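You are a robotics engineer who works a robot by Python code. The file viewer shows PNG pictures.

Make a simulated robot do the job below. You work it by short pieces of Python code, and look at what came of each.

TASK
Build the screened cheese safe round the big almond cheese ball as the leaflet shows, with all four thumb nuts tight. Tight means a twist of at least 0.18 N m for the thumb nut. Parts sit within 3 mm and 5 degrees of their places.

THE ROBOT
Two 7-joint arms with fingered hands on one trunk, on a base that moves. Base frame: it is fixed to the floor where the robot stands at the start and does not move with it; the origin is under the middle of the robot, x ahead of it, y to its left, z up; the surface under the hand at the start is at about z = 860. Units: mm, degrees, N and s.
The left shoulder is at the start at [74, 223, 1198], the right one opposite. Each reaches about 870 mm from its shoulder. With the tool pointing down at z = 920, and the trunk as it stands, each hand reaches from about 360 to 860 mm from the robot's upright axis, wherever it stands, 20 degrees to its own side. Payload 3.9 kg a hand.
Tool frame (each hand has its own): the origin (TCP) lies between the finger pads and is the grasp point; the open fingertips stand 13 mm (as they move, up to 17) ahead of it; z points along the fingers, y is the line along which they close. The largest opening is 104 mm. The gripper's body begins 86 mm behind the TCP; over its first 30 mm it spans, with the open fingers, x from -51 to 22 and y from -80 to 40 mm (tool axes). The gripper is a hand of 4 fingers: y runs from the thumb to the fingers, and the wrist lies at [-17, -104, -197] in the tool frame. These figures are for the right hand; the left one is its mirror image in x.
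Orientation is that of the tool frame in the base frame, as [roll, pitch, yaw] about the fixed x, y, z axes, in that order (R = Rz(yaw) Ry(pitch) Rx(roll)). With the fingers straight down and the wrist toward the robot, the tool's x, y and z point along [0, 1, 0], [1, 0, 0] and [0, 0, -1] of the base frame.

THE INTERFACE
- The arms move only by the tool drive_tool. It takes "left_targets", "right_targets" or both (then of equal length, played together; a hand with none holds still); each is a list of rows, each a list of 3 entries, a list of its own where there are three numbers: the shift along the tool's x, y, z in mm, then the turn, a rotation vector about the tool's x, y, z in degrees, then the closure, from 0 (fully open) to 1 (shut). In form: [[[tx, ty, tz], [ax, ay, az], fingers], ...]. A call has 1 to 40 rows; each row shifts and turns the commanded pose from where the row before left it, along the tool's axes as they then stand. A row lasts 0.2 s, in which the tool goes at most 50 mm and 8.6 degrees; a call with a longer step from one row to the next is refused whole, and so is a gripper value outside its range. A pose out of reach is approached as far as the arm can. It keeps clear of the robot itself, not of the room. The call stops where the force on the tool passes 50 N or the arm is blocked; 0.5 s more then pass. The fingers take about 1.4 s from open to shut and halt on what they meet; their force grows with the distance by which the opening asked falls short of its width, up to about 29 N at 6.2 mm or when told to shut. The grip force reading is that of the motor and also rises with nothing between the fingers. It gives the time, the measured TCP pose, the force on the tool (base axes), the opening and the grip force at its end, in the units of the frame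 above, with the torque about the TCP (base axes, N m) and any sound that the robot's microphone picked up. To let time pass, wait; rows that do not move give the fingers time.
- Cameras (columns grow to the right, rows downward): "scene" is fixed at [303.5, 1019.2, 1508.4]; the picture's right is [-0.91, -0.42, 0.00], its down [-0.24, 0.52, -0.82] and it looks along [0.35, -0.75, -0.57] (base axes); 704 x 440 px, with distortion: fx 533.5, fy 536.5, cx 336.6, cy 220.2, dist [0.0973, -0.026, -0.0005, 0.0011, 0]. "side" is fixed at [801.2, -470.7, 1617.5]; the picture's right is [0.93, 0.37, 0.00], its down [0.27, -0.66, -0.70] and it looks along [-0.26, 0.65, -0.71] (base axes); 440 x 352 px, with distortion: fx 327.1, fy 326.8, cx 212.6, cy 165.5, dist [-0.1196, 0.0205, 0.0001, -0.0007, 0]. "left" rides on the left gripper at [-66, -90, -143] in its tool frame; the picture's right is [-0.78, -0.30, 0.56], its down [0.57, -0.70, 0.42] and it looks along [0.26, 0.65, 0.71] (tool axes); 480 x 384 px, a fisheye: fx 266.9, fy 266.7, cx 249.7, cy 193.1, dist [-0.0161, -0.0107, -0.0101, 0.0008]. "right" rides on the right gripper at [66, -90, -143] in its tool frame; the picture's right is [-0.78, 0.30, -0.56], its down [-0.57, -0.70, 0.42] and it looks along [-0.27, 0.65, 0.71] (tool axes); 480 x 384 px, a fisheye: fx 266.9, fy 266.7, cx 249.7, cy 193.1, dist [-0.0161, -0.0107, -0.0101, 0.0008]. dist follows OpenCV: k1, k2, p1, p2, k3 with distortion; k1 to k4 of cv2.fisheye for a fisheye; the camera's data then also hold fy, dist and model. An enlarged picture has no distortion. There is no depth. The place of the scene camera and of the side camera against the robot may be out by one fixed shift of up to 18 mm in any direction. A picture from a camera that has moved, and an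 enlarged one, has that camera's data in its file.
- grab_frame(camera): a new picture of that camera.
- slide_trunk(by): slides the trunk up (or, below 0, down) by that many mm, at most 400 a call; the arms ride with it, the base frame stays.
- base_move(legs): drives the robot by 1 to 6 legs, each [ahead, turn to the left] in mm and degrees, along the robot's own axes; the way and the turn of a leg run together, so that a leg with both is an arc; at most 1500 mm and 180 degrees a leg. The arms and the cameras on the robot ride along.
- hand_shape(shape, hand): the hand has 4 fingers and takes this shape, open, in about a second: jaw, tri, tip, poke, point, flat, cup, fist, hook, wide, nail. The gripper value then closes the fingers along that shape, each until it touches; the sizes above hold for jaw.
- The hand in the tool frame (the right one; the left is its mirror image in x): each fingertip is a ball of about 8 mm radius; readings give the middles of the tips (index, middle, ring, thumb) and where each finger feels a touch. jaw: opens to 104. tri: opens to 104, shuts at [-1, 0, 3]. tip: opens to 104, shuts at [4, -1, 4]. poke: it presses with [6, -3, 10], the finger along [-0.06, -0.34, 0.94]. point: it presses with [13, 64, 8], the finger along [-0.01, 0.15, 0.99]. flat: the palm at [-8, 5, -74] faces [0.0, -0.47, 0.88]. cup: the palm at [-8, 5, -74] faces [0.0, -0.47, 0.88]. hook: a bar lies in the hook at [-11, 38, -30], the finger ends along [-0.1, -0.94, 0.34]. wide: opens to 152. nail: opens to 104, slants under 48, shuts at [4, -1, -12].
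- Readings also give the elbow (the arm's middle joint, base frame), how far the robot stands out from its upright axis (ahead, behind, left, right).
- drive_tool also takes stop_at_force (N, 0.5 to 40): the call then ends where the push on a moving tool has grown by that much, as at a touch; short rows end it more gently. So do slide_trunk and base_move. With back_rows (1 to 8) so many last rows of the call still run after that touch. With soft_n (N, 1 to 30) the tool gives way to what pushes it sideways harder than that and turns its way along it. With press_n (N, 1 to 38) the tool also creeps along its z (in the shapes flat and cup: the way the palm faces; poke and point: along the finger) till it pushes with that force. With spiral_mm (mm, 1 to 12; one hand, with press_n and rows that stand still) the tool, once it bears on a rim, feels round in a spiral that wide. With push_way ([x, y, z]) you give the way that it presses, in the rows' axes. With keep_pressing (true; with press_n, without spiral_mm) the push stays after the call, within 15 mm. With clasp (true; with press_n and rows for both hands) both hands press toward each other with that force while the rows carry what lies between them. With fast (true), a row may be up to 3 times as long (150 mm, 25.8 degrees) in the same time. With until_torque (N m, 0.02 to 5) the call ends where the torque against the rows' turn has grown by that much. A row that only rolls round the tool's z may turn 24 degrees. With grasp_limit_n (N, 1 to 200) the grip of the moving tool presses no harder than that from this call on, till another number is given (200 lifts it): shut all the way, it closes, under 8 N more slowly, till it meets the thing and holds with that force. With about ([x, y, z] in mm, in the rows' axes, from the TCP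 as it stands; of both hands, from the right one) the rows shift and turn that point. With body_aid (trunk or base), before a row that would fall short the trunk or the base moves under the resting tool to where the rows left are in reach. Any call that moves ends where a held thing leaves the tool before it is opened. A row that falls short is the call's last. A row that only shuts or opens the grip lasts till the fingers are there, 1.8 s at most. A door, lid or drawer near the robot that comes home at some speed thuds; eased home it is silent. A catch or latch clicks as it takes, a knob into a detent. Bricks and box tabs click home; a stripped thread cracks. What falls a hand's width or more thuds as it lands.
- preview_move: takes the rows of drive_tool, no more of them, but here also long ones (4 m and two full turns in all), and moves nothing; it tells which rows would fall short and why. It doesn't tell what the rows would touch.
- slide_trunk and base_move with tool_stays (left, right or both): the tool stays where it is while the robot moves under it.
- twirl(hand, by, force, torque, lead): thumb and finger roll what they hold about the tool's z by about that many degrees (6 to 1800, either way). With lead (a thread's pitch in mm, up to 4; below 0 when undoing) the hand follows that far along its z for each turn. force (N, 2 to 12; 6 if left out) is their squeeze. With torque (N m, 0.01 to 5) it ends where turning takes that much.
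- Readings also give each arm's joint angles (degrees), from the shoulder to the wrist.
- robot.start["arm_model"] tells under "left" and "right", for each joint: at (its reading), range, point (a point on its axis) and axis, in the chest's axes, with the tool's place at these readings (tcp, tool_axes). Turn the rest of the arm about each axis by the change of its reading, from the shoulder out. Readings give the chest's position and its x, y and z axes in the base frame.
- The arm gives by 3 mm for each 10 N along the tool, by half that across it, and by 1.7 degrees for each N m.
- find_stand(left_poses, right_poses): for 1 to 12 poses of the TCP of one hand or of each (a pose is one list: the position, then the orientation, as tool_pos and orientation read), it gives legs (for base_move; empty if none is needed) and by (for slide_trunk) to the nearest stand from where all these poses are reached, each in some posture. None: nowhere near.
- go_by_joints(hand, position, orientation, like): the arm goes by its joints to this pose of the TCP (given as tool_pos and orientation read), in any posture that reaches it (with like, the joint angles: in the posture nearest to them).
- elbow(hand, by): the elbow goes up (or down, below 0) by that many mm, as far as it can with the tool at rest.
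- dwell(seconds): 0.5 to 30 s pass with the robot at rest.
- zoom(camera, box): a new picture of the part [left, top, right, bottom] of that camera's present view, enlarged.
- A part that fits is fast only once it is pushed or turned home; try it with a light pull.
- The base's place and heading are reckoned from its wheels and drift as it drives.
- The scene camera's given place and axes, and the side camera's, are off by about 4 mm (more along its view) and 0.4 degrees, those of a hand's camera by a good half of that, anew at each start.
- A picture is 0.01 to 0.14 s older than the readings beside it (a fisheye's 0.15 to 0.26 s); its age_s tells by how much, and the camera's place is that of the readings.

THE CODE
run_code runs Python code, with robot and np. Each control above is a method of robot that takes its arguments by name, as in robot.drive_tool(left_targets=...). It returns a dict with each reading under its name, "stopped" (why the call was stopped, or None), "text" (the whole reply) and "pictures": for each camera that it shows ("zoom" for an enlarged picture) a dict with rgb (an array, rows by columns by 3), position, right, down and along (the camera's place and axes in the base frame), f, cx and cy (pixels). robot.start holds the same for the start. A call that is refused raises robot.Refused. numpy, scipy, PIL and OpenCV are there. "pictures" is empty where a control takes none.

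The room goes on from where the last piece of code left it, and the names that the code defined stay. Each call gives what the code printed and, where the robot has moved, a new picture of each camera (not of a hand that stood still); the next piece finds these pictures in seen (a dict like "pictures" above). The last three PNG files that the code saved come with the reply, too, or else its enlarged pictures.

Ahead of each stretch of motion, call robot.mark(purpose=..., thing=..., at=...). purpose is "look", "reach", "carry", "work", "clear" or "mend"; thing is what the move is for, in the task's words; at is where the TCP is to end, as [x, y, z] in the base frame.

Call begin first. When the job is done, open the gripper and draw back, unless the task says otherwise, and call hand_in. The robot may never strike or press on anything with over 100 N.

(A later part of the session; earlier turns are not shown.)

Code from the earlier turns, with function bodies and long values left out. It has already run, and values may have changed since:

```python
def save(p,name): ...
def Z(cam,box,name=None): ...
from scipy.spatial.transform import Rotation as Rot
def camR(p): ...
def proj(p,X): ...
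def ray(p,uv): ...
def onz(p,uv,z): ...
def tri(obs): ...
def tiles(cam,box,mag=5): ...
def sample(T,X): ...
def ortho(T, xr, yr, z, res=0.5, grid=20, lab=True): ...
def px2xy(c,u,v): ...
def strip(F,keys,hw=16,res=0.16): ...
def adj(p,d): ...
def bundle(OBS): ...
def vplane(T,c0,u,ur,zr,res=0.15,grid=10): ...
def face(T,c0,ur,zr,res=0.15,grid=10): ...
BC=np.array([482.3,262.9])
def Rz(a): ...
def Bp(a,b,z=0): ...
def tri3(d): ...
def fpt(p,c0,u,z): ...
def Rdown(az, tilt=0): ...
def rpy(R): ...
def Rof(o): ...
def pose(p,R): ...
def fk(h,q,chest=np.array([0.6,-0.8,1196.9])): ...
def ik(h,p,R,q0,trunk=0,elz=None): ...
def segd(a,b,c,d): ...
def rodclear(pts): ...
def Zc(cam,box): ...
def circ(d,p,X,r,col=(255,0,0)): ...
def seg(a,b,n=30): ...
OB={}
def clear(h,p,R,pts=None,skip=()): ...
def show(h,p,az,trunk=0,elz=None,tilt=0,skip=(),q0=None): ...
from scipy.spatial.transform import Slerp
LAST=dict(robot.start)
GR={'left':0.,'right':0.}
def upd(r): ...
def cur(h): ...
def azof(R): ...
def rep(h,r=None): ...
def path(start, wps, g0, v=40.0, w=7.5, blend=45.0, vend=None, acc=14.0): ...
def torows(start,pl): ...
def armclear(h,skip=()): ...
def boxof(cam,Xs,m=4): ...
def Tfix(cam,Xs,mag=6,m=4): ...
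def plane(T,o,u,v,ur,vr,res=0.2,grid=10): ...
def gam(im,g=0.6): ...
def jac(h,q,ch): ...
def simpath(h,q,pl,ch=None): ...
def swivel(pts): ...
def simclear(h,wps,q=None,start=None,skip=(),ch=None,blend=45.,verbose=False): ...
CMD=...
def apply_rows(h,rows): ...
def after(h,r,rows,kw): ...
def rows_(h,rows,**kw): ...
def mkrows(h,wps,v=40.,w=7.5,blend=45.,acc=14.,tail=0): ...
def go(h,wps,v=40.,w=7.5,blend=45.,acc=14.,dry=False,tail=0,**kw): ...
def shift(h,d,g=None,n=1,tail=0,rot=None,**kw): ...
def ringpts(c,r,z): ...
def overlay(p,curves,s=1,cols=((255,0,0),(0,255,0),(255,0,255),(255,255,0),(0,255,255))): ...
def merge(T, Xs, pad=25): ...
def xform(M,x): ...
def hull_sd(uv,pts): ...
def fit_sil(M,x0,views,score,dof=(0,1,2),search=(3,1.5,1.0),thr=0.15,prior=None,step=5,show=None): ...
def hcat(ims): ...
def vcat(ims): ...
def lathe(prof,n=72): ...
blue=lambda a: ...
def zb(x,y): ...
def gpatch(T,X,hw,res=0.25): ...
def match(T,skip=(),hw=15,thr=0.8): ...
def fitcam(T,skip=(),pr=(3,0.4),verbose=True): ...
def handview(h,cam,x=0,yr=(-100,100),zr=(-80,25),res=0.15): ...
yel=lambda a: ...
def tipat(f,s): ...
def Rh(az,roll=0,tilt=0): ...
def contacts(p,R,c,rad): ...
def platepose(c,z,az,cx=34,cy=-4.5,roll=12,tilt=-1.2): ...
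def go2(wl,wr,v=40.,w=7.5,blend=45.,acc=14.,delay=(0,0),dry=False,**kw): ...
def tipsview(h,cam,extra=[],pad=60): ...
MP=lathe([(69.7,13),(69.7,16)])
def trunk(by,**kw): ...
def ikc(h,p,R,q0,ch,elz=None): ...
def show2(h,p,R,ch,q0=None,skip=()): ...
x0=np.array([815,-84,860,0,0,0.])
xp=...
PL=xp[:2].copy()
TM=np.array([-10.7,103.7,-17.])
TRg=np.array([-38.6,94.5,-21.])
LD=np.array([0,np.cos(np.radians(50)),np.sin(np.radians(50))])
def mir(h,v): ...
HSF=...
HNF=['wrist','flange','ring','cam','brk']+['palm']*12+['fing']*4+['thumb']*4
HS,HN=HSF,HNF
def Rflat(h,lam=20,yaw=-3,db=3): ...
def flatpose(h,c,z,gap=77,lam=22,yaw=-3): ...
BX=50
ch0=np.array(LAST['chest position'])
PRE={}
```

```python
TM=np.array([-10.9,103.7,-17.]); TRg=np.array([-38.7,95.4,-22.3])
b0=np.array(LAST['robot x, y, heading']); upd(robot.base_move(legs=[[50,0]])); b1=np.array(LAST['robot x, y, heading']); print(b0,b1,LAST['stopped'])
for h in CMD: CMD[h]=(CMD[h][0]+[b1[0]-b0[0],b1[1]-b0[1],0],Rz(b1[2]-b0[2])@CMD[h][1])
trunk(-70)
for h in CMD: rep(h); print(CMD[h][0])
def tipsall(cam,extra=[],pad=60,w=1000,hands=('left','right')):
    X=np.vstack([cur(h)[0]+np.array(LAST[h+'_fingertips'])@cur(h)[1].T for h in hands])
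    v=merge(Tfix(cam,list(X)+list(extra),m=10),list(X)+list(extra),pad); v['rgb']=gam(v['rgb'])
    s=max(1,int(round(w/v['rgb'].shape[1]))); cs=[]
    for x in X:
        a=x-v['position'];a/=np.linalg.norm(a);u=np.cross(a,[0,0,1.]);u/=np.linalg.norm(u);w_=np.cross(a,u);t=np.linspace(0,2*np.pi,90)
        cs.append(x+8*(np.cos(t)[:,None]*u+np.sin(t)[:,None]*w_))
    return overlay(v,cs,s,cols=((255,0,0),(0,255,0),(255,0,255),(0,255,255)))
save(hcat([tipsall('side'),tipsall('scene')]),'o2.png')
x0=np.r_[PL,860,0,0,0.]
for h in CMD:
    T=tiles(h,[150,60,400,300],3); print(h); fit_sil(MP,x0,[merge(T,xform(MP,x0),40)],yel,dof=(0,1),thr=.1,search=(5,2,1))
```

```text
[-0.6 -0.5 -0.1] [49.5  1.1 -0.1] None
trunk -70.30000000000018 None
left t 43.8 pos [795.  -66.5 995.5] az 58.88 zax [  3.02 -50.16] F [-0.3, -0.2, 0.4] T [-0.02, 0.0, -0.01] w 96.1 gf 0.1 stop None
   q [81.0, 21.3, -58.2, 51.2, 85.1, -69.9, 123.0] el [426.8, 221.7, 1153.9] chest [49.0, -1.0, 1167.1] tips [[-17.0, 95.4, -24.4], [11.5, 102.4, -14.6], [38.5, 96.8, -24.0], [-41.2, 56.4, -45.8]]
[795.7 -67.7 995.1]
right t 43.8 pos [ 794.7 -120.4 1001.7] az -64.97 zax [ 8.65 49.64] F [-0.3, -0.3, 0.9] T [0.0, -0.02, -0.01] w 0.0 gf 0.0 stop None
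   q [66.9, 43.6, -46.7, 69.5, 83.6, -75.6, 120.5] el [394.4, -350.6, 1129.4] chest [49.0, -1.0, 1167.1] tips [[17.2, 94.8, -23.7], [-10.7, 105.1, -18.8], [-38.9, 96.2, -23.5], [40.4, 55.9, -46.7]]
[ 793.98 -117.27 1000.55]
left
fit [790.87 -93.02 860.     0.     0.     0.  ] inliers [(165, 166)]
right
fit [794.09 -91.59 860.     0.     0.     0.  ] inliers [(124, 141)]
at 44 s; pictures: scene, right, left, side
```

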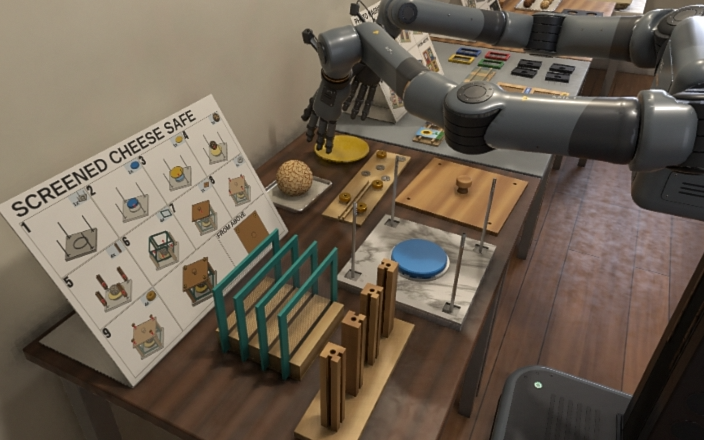

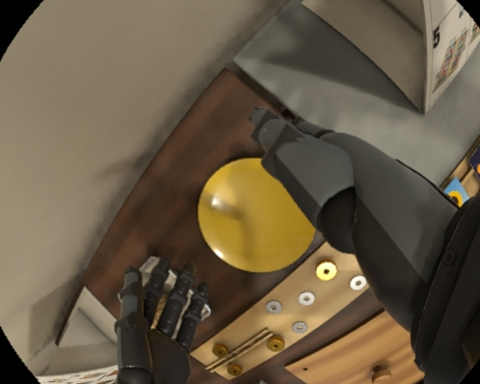

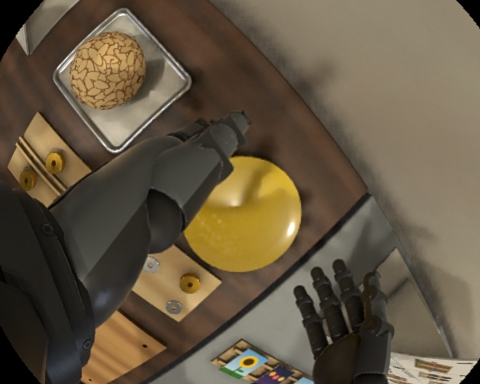

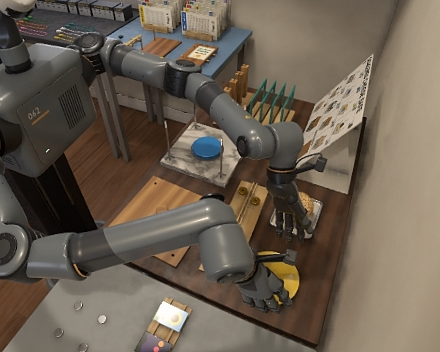

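View /workdir/runs/start0/o2.png

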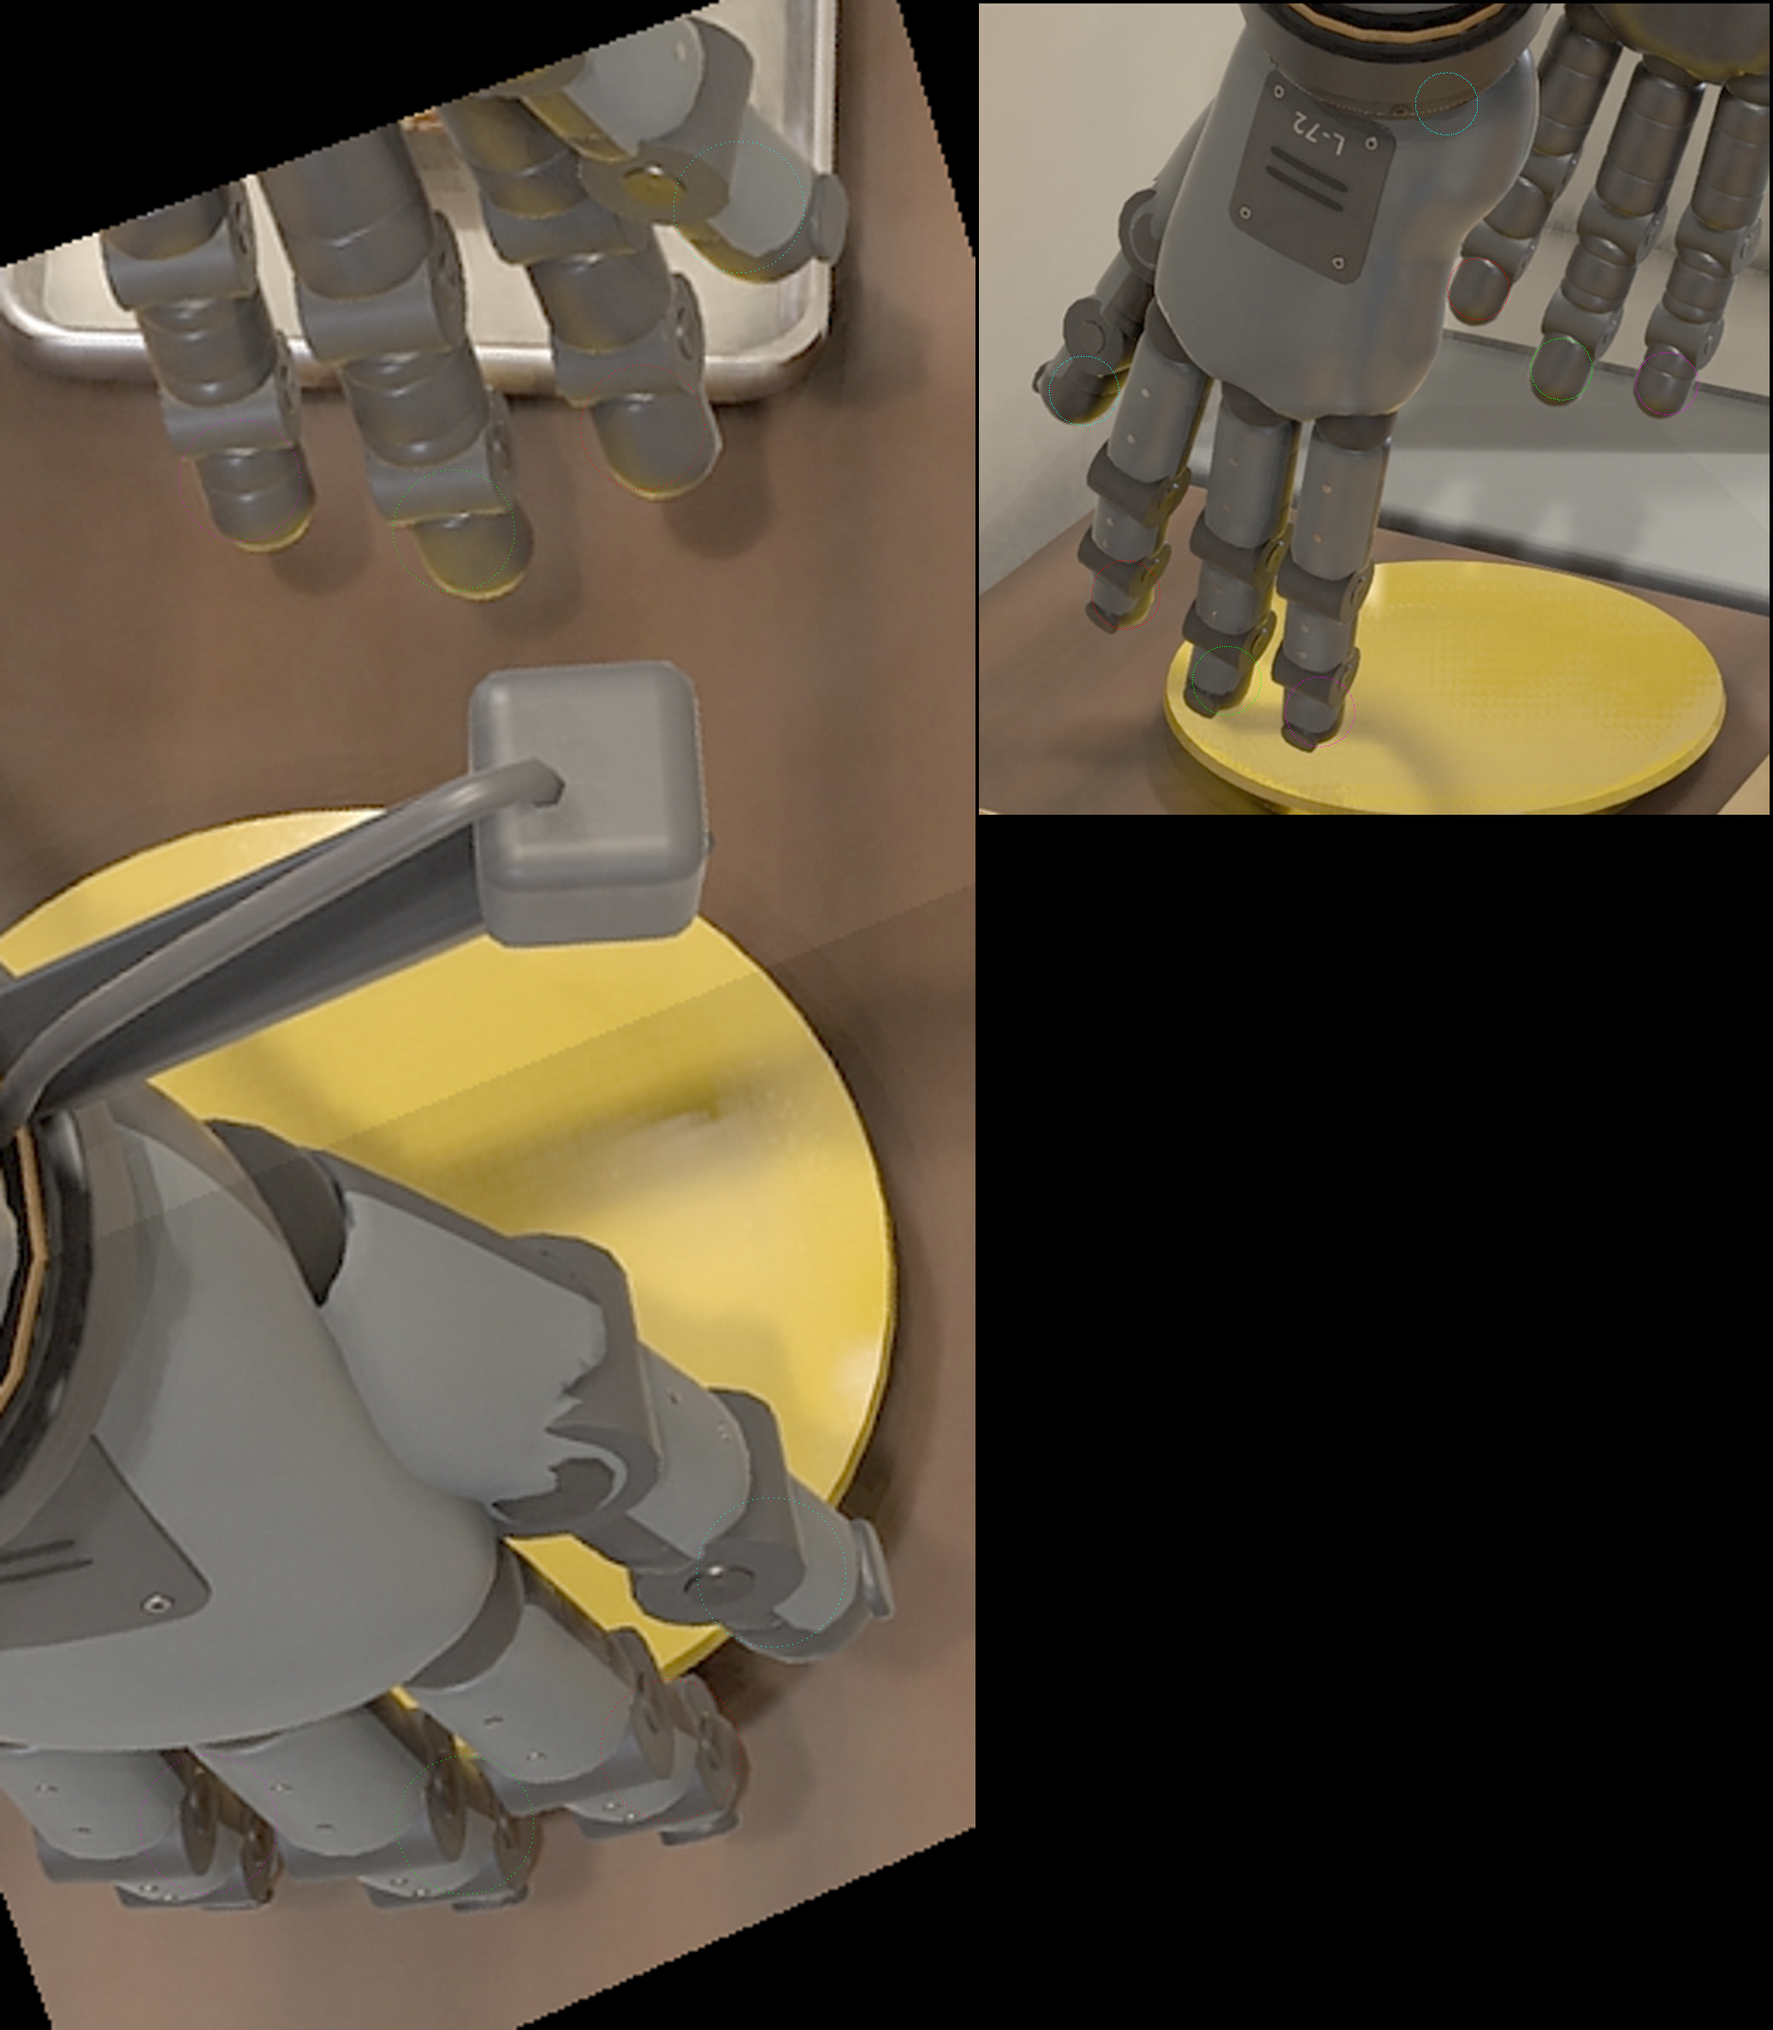

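```python
CMD['left']=(np.array([798.3,-67.4,994.8]),CMD['left'][1]); CMD['right']=(np.array([795.7,-119.7,1000.2]),CMD['right'][1])
def after(h,r,rows,kw):
    apply_rows(h,rows)
    if r['stopped'] or 'press_n' in kw or 'soft_n' in kw or np.linalg.norm(CMD[h][0]-cur(h)[0]-OFF[h])>6:
        print('  resync; cmd was',CMD[h][0]); CMD[h]=(cur(h)[0]+OFF[h],cur(h)[1])
    rep(h); print('   cmd',CMD[h][0],'meas+off-cmd',cur(h)[0]+OFF[h]-CMD[h][0])
OFF={'left':np.array([2.7,-.5,-.5]),'right':np.array([1.2,0,-.5])}
W={h:[flatpose(h,PL,895,gap=86)+(0,),flatpose(h,PL,871.5,gap=83)+(0,)] for h in CMD}
go2(W['left'],W['right'],v=15,acc=8)
for h in CMD:
    p,R=cur(h); print(h,p+OFF[h]+R@mir(h,TM),p+OFF[h]+R@mir(h,TRg))
def tipsall(cam,extra=[],pad=60,w=900,hands=('left','right'),idx=(1,2)):
    X=np.vstack([cur(h)[0]+OFF[h]+np.array(LAST[h+'_fingertips'])[list(idx)]@cur(h)[1].T for h in hands])
    v=merge(Tfix(cam,list(X)+list(extra),m=10),list(X)+list(extra),pad); v['rgb']=gam(v['rgb'])
    s=max(1,int(round(w/max(v['rgb'].shape[:2])))); cs=[]
    for x in X:
        a=x-v['position'];a/=np.linalg.norm(a);u=np.cross(a,[0,0,1.]);u/=np.linalg.norm(u);w_=np.cross(a,u);t=np.linspace(0,2*np.pi,90)
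        cs.append(x+8*(np.cos(t)[:,None]*u+np.sin(t)[:,None]*w_))
    return overlay(v,cs,s,cols=((255,0,0),(0,255,0),(255,0,255),(0,255,255)))
im=hcat([tipsall('side',xform(MP,x0)),tipsall('scene',xform(MP,x0))]); save(im,'o2.png')
```

```text
left t 45.2 pos [796.3 -73.8 953.4] az 60.84 zax [  6.33 -50.39] F [-0.7, 0.4, -0.2] T [0.01, 0.03, -0.05] w 96.1 gf 0.1 stop None
   q [76.8, 20.0, -59.6, 52.5, 81.3, -64.4, 127.2] el [422.2, 223.7, 1130.1] chest [49.4, -1.0, 1167.2] tips [[-17.0, 95.4, -24.4], [11.5, 102.4, -14.6], [38.5, 96.8, -24.0], [-41.2, 56.4, -45.8]]
   > right_touch: [-, [-15.5, 113.8, -17.8], -, -]
   > left joints allow a turn about the tool's z of: [130.0, -10.0]
   > right joints allow a turn about the tool's z of: [30.0, -140.0]
   cmd [800.13 -74.89 953.06] meas+off-cmd [-1.13  0.59 -0.16]
right t 45.2 pos [ 796.4 -109.9  952.1] az -67.93 zax [11.06 49.42] F [-0.2, -0.2, 1.2] T [-0.06, 0.0, 0.0] w 0.0 gf 0.1 stop None
   q [62.9, 41.4, -48.2, 69.8, 80.0, -70.6, 123.8] el [389.8, -347.3, 1104.6] chest [49.4, -1.0, 1167.2] tips [[17.2, 94.8, -23.7], [-10.7, 105.1, -18.8], [-38.9, 96.2, -23.5], [40.4, 55.9, -46.7]]
   > right_touch: [-, [-15.5, 113.8, -17.8], -, -]
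   > left joints allow a turn about the tool's z of: [130.0, -10.0]
   > right joints allow a turn about the tool's z of: [30.0, -140.0]
   cmd [ 798.26 -110.48  953.06] meas+off-cmd [-0.66  0.58 -1.46]
left [814.18  -9.75 870.66] [784.76  -8.19 872.13]
right [ 804.95 -175.86  869.4 ] [ 775.55 -174.4   871.29]
at 45 s; pictures: scene, right, left, side, o2.png
```

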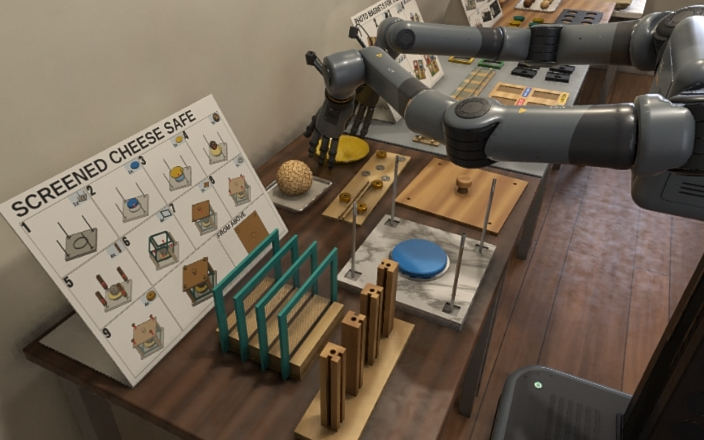

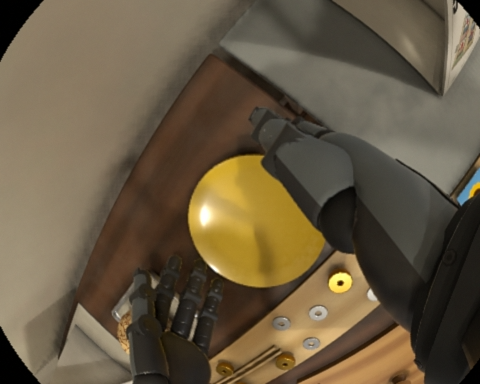

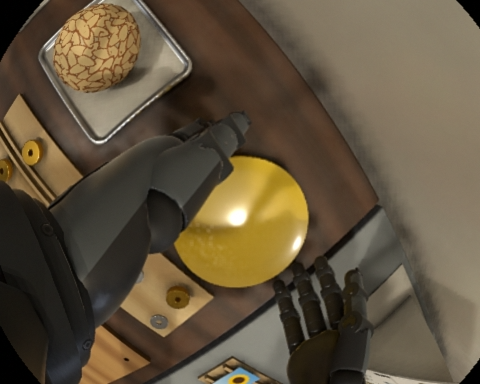

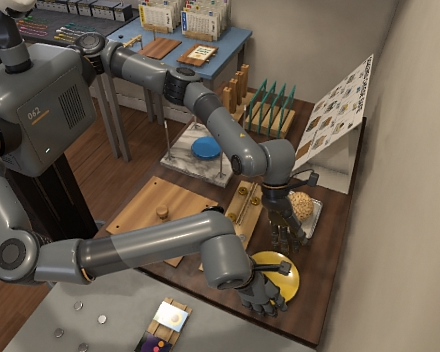

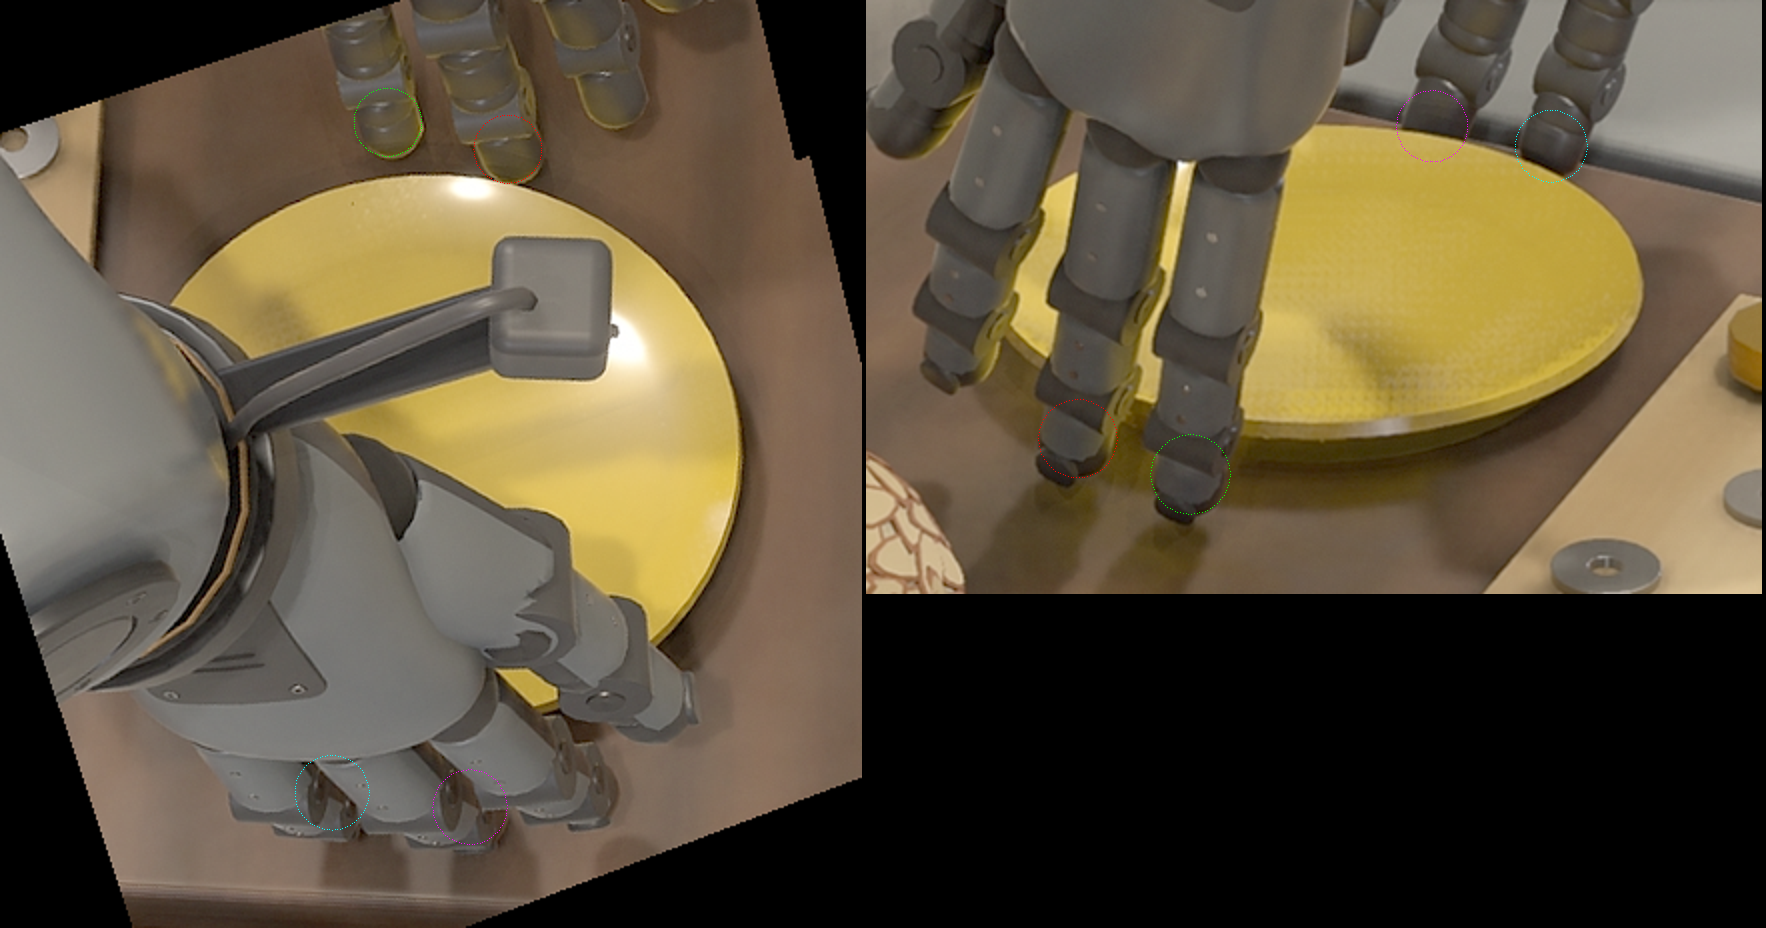

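```python
def both(dl,dr,n=1,tail=0,**kw):
    A={}
    for h,d in(('left',dl),('right',dr)):
        p,R=CMD[h]; A[h]=[[[float(x) for x in R.T@np.array(d,float)/n],[0,0,0],GR[h]]]*n+[[[0,0,0],[0,0,0],GR[h]]]*tail
    r=upd(robot.drive_tool(left_targets=A['left'],right_targets=A['right'],**kw))
    for h in A: after(h,r,A[h],kw)
    return r
ey=Rz(-3)@np.array([0,1.,0])
both(-6.5*ey+[1,0,0],6.5*ey+[.7,0,1.0],n=3)
both((0,0,0),(0,0,0),n=6,clasp=True,press_n=6)
save(hcat([tipsall('side',xform(MP,x0)),tipsall('scene',xform(MP,x0))]),'o2.png')
```

```text
left t 46.3 pos [798.1 -81.5 951.1] az 60.93 zax [  6.3 -50.3] F [0.6, 0.3, 0.0] T [0.01, 0.0, 0.0] w 96.1 gf 0.1 stop None
   q [77.3, 18.8, -59.7, 51.1, 81.1, -64.3, 127.2] el [426.5, 214.7, 1128.6] chest [50.2, 0.1, 1168.2] tips [[-17.0, 95.4, -24.4], [10.4, 103.7, -16.2], [38.5, 96.8, -24.0], [-41.2, 56.4, -45.8]]
   > left joints allow a turn about the tool's z of: [120.0, -10.0]
   > right joints allow a turn about the tool's z of: [30.0, -140.0]
   cmd [800.79 -81.38 953.06] meas+off-cmd [ 0.01 -0.62 -2.46]
right t 46.3 pos [ 798.4 -102.3  953. ] az -67.93 zax [11.06 49.42] F [-0.2, -0.3, 0.0] T [-0.05, -0.04, 0.02] w 0.0 gf 0.1 stop None
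   q [63.4, 40.5, -48.4, 69.3, 79.7, -70.6, 124.3] el [390.6, -339.9, 1107.9] chest [50.2, 0.1, 1168.2] tips [[17.2, 94.8, -23.7], [-10.7, 105.1, -18.8], [-38.9, 96.2, -23.5], [40.4, 55.9, -46.7]]
   > left joints allow a turn about the tool's z of: [120.0, -10.0]
   > right joints allow a turn about the tool's z of: [30.0, -140.0]
   cmd [ 799.3  -103.98  954.06] meas+off-cmd [ 0.3   1.68 -1.56]
  resync; cmd was [800.79 -81.38 953.06]
left t 48.0 pos [799.3 -90.2 951.2] az 61.64 zax [  6.47 -50.05] F [0.0, 4.7, -0.2] T [0.32, -0.02, -0.02] w 96.1 gf 0.1 stop None
   q [78.3, 16.9, -60.0, 48.8, 80.8, -64.4, 127.3] el [426.1, 204.2, 1134.5] chest [50.2, 0.1, 1168.2] tips [[-17.0, 95.4, -24.4], [11.0, 106.8, -19.5], [38.6, 97.6, -25.3], [-41.2, 56.4, -45.8]]
   > left_mean force: [-0.01, 2.15, 0.1]
   > left_touch: [-, [12.8, 99.7, -17.1], [38.6, 92.8, -20.8], -]
   > right_mean force: [-0.06, -2.04, -0.23]
   > right_touch: [-, [-12.0, 99.7, -18.9], [-37.1, 95.3, -22.6], -]
   > left joints allow a turn about the tool's z of: [130.0, -10.0]
   > right joints allow a turn about the tool's z of: [30.0, -140.0]
   cmd [802.  -90.7 950.7] meas+off-cmd [0. 0. 0.]
  resync; cmd was [ 799.3  -103.98  954.06]
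right t 48.0 pos [798.1 -95.8 952.5] az -68.52 zax [11.05 49.13] F [-0.5, -3.7, -0.8] T [-0.28, 0.02, -0.01] w 0.0 gf 0.0 stop None
   q [63.9, 39.6, -48.9, 69.2, 78.8, -70.7, 125.3] el [392.8, -334.9, 1108.0] chest [50.2, 0.1, 1168.2] tips [[17.2, 94.8, -23.7], [-10.9, 107.5, -20.7], [-38.5, 98.2, -25.7], [40.4, 55.9, -46.7]]
   > left_mean force: [-0.01, 2.15, 0.1]
   > left_touch: [-, [12.8, 99.7, -17.1], [38.6, 92.8, -20.8], -]
   > right_mean force: [-0.06, -2.04, -0.23]
   > right_touch: [-, [-12.0, 99.7, -18.9], [-37.1, 95.3, -22.6], -]
   > left joints allow a turn about the tool's z of: [130.0, -10.0]
   > right joints allow a turn about the tool's z of: [30.0, -140.0]
   cmd [799.3 -95.8 952. ] meas+off-cmd [0. 0. 0.]
at 48 s; pictures: scene, right, left, side, o2.png
```

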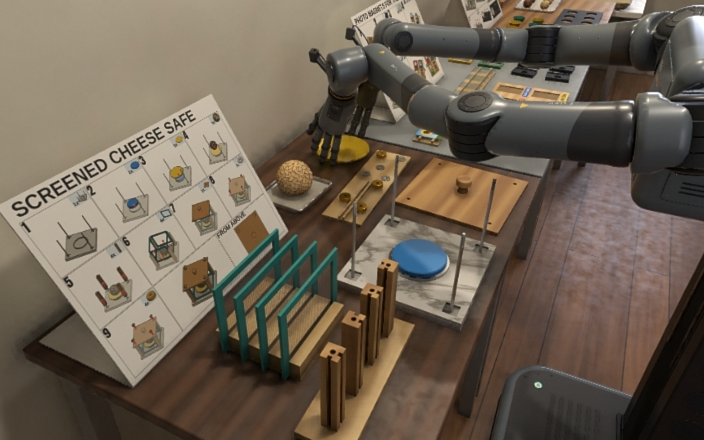

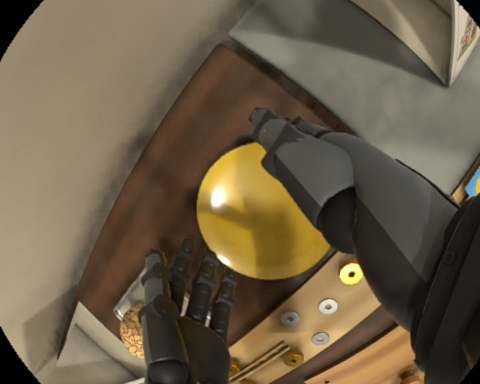

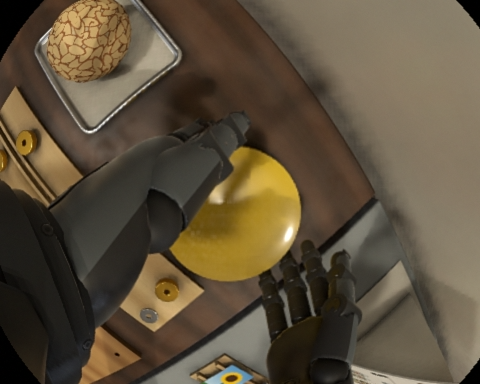

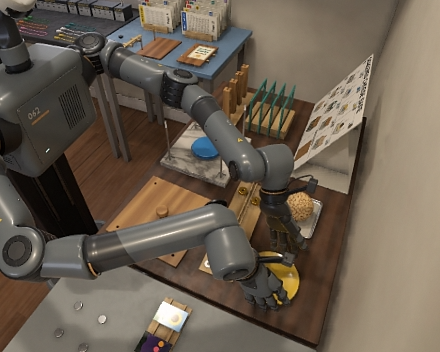

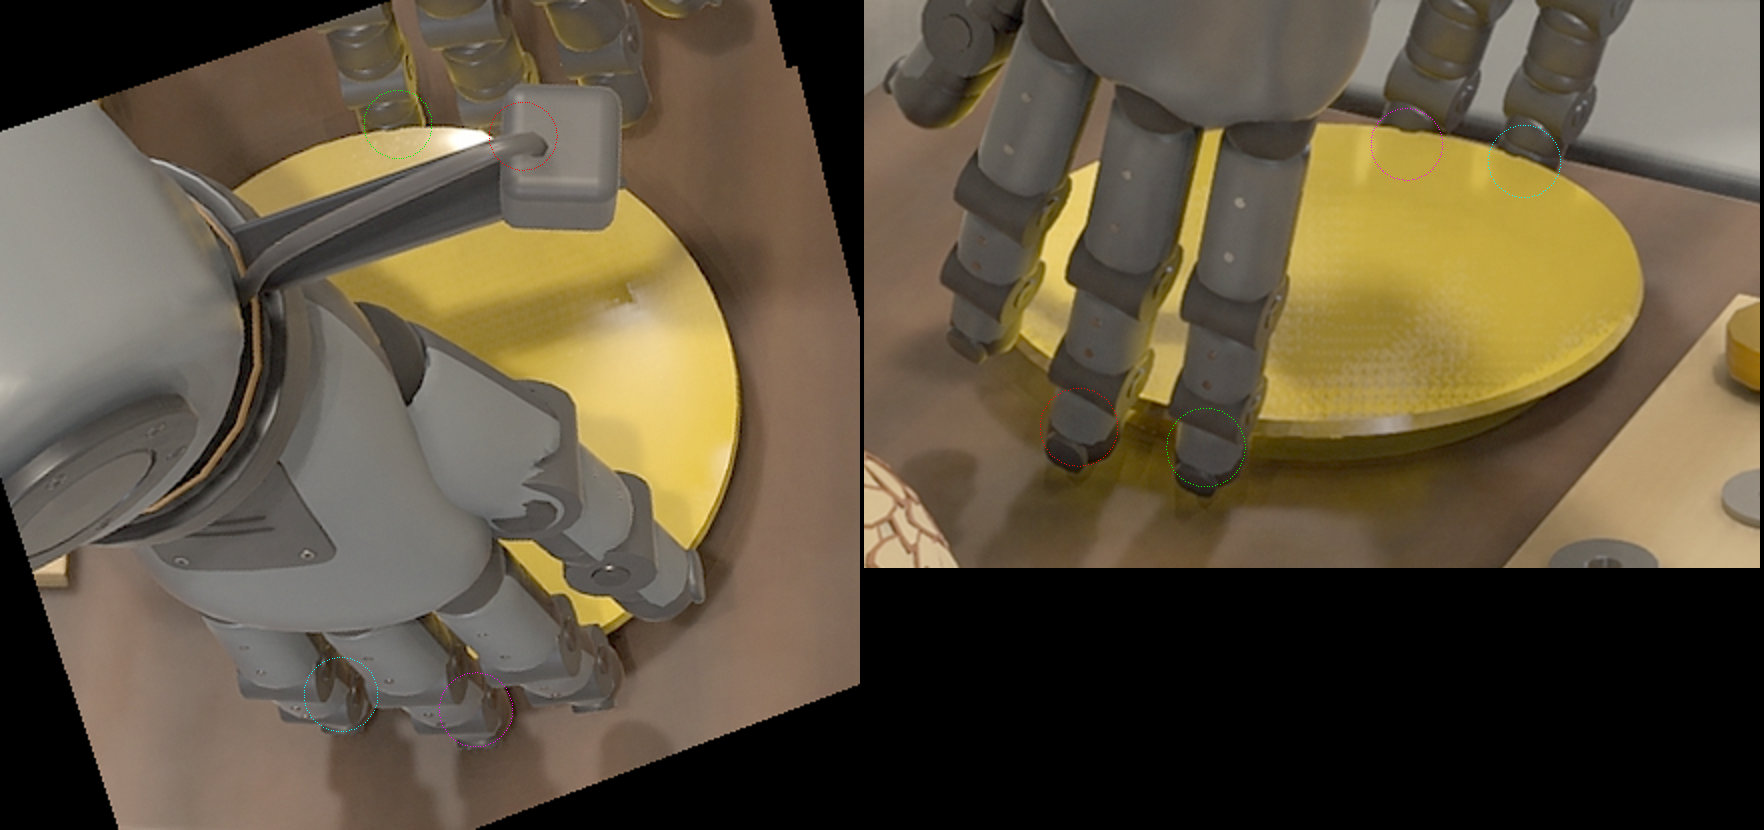

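```python
robot.mark(purpose='carry',thing='yellow plate',at=[482,263,985])
trunk(35); rep('left'); rep('right')
def fitplate(x0,hands=(),show=None,search=(4,2,1)):
    x0=np.array(x0,float); V=[merge(Tfix(c,xform(MP,x0),m=10),xform(MP,x0),50) for c in('scene','side')]
    return fit_sil(MP,x0,V,yel,dof=(0,1,2,3,4),thr=.1,search=search,prior=[9,9,9,3,3,1],show=show)
xp=fitplate(np.r_[PL,894,0,0,0],show='o3.png')
```

```text
trunk 32.09999999999991 None
left t 49.0 pos [800.3 -90.8 985.8] az 61.60 zax [  6.54 -50.  ] F [-0.1, 4.6, -0.9] T [0.3, -0.05, -0.05] w 96.1 gf 0.1 stop None
   q [78.8, 17.0, -60.6, 48.7, 81.5, -64.3, 127.1] el [424.3, 205.8, 1166.6] chest [51.5, 0.1, 1200.3] tips [[-17.0, 95.4, -24.4], [11.4, 108.9, -21.6], [39.3, 99.1, -26.4], [-41.2, 56.4, -45.8]]
   > left_touch: [-, [12.2, 102.3, -18.7], [37.4, 95.0, -22.6], -]
   > right_touch: [-, [-12.1, 100.1, -16.8], [-37.2, 92.6, -20.7], -]
right t 49.0 pos [798.2 -95.8 986.4] az -68.52 zax [11.05 49.13] F [-0.1, -4.1, -1.2] T [-0.28, 0.0, 0.03] w 0.0 gf 0.1 stop None
   q [64.1, 39.7, -49.1, 69.3, 78.9, -70.8, 125.4] el [395.8, -337.4, 1142.0] chest [51.5, 0.1, 1200.3] tips [[17.2, 94.8, -23.7], [-10.4, 105.2, -20.0], [-39.7, 98.2, -24.5], [40.4, 55.9, -46.7]]
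   > left_touch: [-, [12.2, 102.3, -18.7], [37.4, 95.0, -22.6], -]
   > right_touch: [-, [-12.1, 100.1, -16.8], [-37.2, 92.6, -20.7], -]
fit [795.11 -93.5  894.15   0.82   2.4    0.  ] inliers [(49, 81), (59, 64)]
at 49 s; pictures: scene, right, left, side, o3.png
```

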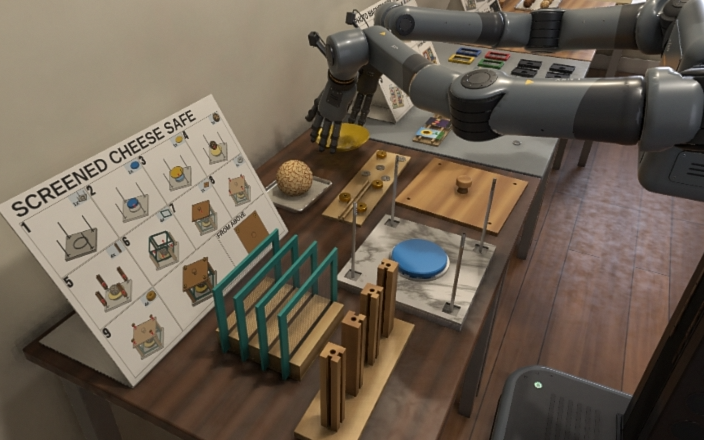

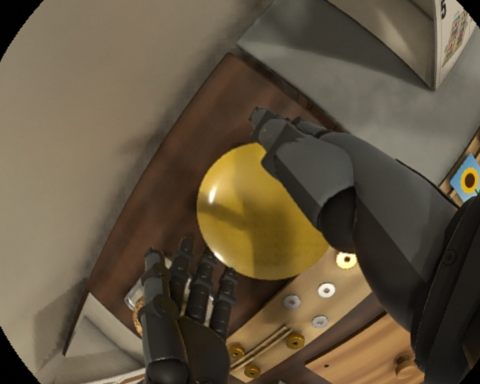

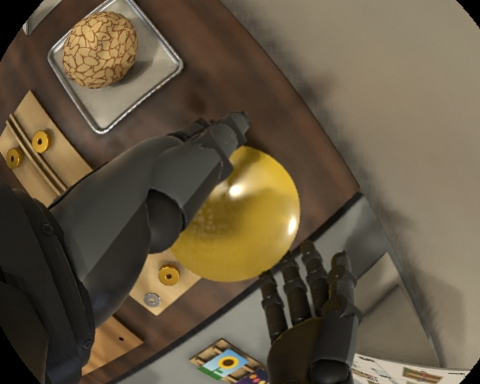

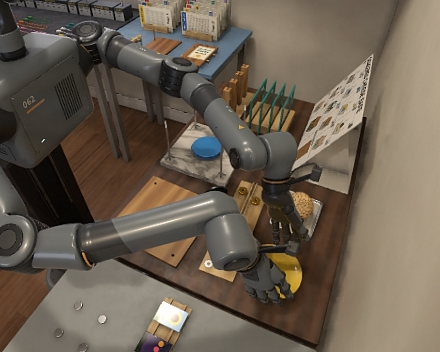

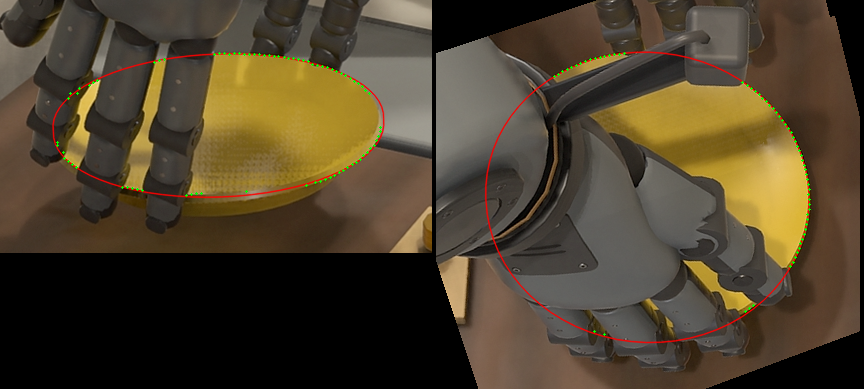

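```python
trunk(152); rep('left'); rep('right')
def carry_rows(d,v=22,acc=5,sq=0.):
    pl=path((np.zeros(3),np.eye(3)),[(np.array(d,float),np.eye(3),0)],0,v=v,acc=acc); A={}
    for h,s in(('left',-1),('right',1)):
        p,R=CMD[h]; A[h]=torows(CMD[h],[(p+x+s*sq*ey*min(1,(i+1)/2),R,0) for i,(x,_,_) in enumerate(pl)])
    return A
d=np.r_[BC-xp[:2],0]; print(d)
A=carry_rows(d,sq=0.8); print(len(A['left']),robot.preview_move(left_targets=A['left'],right_targets=A['right'])['text'])
for h in CMD:
    print(h); q,s=simclear(h,[(CMD[h][0]+d,CMD[h][1],0)]); simclear(h,[(CMD[h][0]+d-[0,0,80],CMD[h][1],0)],q,s)
p,R=CMD['right']
for elz in(1250,1200,1150,1100):
    q,e,pts=ikc('right',p+d,R,[50,5,-65,105,30,-85,165],LAST['chest position'],elz); print(elz,e,q.round(0),pts[3].round(0))
```

```text
trunk 154.70000000000005 None
left t 52.0 pos [ 799.5  -88.7 1135.9] az 62.17 zax [  6.39 -49.86] F [0.6, 5.9, -1.4] T [0.46, 0.01, -0.08] w 96.1 gf 0.1 stop None
   q [78.4, 16.5, -60.0, 48.1, 80.7, -64.6, 126.9] el [425.0, 203.4, 1320.9] chest [51.1, -1.1, 1355.0] tips [[-17.0, 95.4, -24.4], [10.7, 105.6, -17.8], [38.5, 96.3, -22.1], [-41.2, 56.4, -45.8]]
   > left_touch: [-, [11.8, 100.0, -13.3], [38.3, 92.1, -19.5], -]
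   > right_touch: [-, [-11.4, 98.9, -18.4], [-37.4, 90.8, -23.1], -]
right t 52.0 pos [ 799.   -96.4 1135.9] az -68.59 zax [10.94 49.02] F [0.6, -6.9, -0.5] T [-0.49, -0.02, 0.06] w 0.0 gf 0.1 stop None
   q [64.0, 39.6, -49.0, 68.9, 78.6, -70.7, 125.1] el [392.7, -335.5, 1294.0] chest [51.1, -1.1, 1355.0] tips [[17.2, 94.8, -23.7], [-11.5, 106.3, -19.8], [-39.1, 98.0, -24.0], [40.4, 55.9, -46.7]]
   > left_touch: [-, [11.8, 100.0, -13.3], [38.3, 92.1, -19.5], -]
   > right_touch: [-, [-11.4, 98.9, -18.4], [-37.4, 90.8, -23.1], -]
[-312.81  356.4     0.  ]
26 every row is in reach
left fingertips at the last pose, as now bent (base frame): [[525.0, 329.0, 1072.0], [501.0, 330.0, 1053.0], [472.0, 330.0, 1054.0], [535.0, 330.0, 1122.0]]
right fingertips at the last pose, as now bent (base frame): [[517.0, 194.0, 1079.0], [494.0, 195.0, 1060.0], [464.0, 197.0, 1062.0], [528.0, 192.0, 1130.0]]
left
 clear [(56, 'rodFR', 'fing', [619.0, 118.0, 1137.0]), (76, 'rodFL', 'fing', [507.0, 245.0, 1138.0]), (78, 'rodNL', 'fing', [489.0, 266.0, 1138.0])] 
  end q [ 28. 119. -43. 137. 120. -37. 107.] el [ 131.  482. 1485.] margins [94. 28. 87.  7. 44. 49. 31.]
 clear [(29, 'rodFL', 'thumb', [489.0, 266.0, 1058.0]), (46, 'rodNL', 'palm', [489.0, 266.0, 1058.0]), (77, 'post1', 'fing', [489.0, 266.0, 1058.0])] 
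  end q [ 20. 107. -48. 133. 100. -32. 114.] el [ 154.  502. 1430.] margins [86. 29. 99.  7. 46. 79. 58.]
right
 clear [(69, 'rodFR', 'fing', [521.0, 222.0, 1139.0]), (78, 'rodNR', 'fing', [486.0, 261.0, 1139.0]), (175, 'rodNL', 'fing', [486.0, 261.0, 1139.0])] 
  end q [ 65.  11. -70. 107.  45. -82. 192.] el [ 400. -197. 1241.] margins [105.  34.  77.  34.  86.  33. -20.]
 clear [(32, 'rodFR', 'thumb', [486.0, 261.0, 1059.0]), (46, 'rodNR', 'palm', [486.0, 261.0, 1059.0]), (149, 'rodFL', 'thumb', [486.0, 261.0, 1059.0])] 
  end q [ 59.  10. -78. 102.  38. -74. 193.] el [ 385. -203. 1212.] margins [106.  33.  69.  37. 120.  34. -21.]
1250 0.05757856945783166 [ 41.  -7. -57. 102.  23. -97. 172.] [ 264. -143. 1146.]
1200 0.029932964356509138 [ 41.  -7. -57. 102.  23. -97. 172.] [ 264. -143. 1146.]
1150 0.0023092908191174335 [ 41.  -7. -57. 102.  22. -97. 172.] [ 264. -143. 1146.]
1100 0.009600384880599628 [  26.  -22.  -51.   98.    3. -100.  155.] [ 188.  -87. 1125.]
at 52 s; pictures: scene, right, left, side
```

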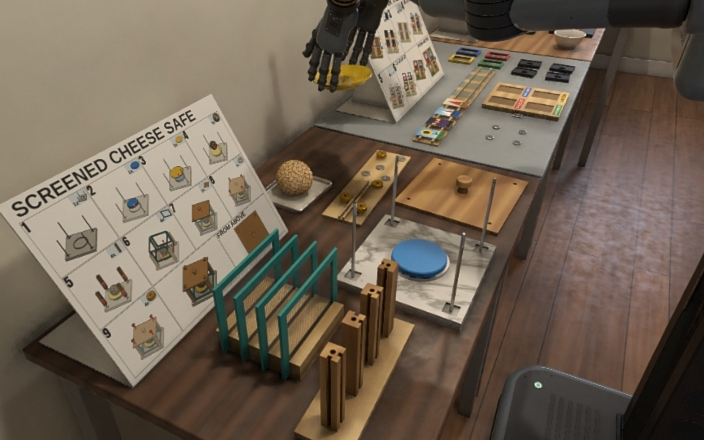

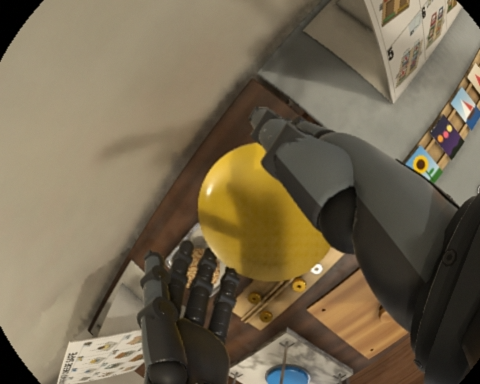

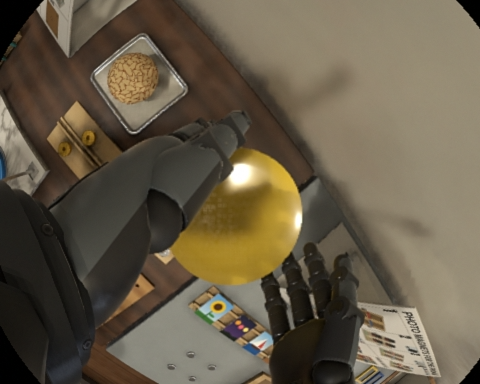

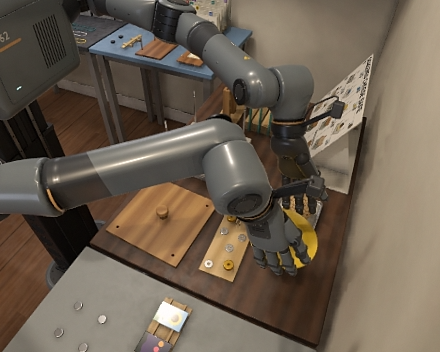

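```python
for h in CMD: CMD[h]=(CMD[h][0],flatpose(h,PL,870)[1])
z=[[[0,0,0],[0,0,0],0]]
print(robot.preview_move(left_targets=z,right_targets=z)['text'])
for h in CMD: print(h,cur(h)[0]+np.array(LAST[h+'_fingertips'])[1:3]@cur(h)[1].T)
A=carry_rows(d,sq=0.); print(len(A['left']),robot.preview_move(left_targets=A['left'],right_targets=A['right'])['text'])
def cmd_true(h):
    # commanded orientation from long previews
    key=h+' fingertips at the last pose, as now bent (base frame)'
    def pv(t): return np.array(robot.preview_move(**{h+'_targets':[[list(t),[0,0,0],GR[h]]]})[key],float).mean(0)
    M=np.array([(pv(1500*e)-pv(-1500*e))/3000 for e in np.eye(3)]).T; u,s,vt=np.linalg.svd(M); R=u@vt
    return pv((0,0,0))-R@np.array(LAST[h+'_fingertips']).mean(0),R,s
for h in CMD:
    try:
        p,R,s=cmd_true(h); print(h,p,s,np.degrees(Rot.from_matrix(R@CMD[h][1].T).as_rotvec()),cur(h)[0])
    except Exception as e: print(e)
```

```text
every row is in reach
left fingertips at the last pose, as now bent (base frame): [[837.0, -27.0, 1076.0], [813.0, -27.0, 1057.0], [783.0, -27.0, 1058.0], [847.0, -27.0, 1126.0]]
right fingertips at the last pose, as now bent (base frame): [[829.0, -163.0, 1075.0], [805.0, -161.0, 1056.0], [776.0, -159.0, 1059.0], [840.0, -164.0, 1126.0]]
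left [[ 814.65  -20.95 1053.66]
 [ 785.09  -20.9  1055.65]]
right [[ 805.6  -167.27 1053.69]
 [ 776.61 -164.88 1055.17]]
26 every row is in reach
left fingertips at the last pose, as now bent (base frame): [[524.0, 328.0, 1076.0], [500.0, 329.0, 1057.0], [471.0, 329.0, 1058.0], [534.0, 329.0, 1125.0]]
right fingertips at the last pose, as now bent (base frame): [[516.0, 193.0, 1078.0], [492.0, 194.0, 1060.0], [462.0, 197.0, 1062.0], [526.0, 192.0, 1129.0]]
left [ 797.73  -93.2  1140.11] [1. 1. 1.] [0.04 0.01 0.1 ] [ 799.5  -88.7 1135.9]
right [ 798.38  -92.64 1139.99] [1. 1. 1.] [-0.01  0.62  0.03] [ 799.   -96.4 1135.9]
at 52 s; pictures: scene, side
```

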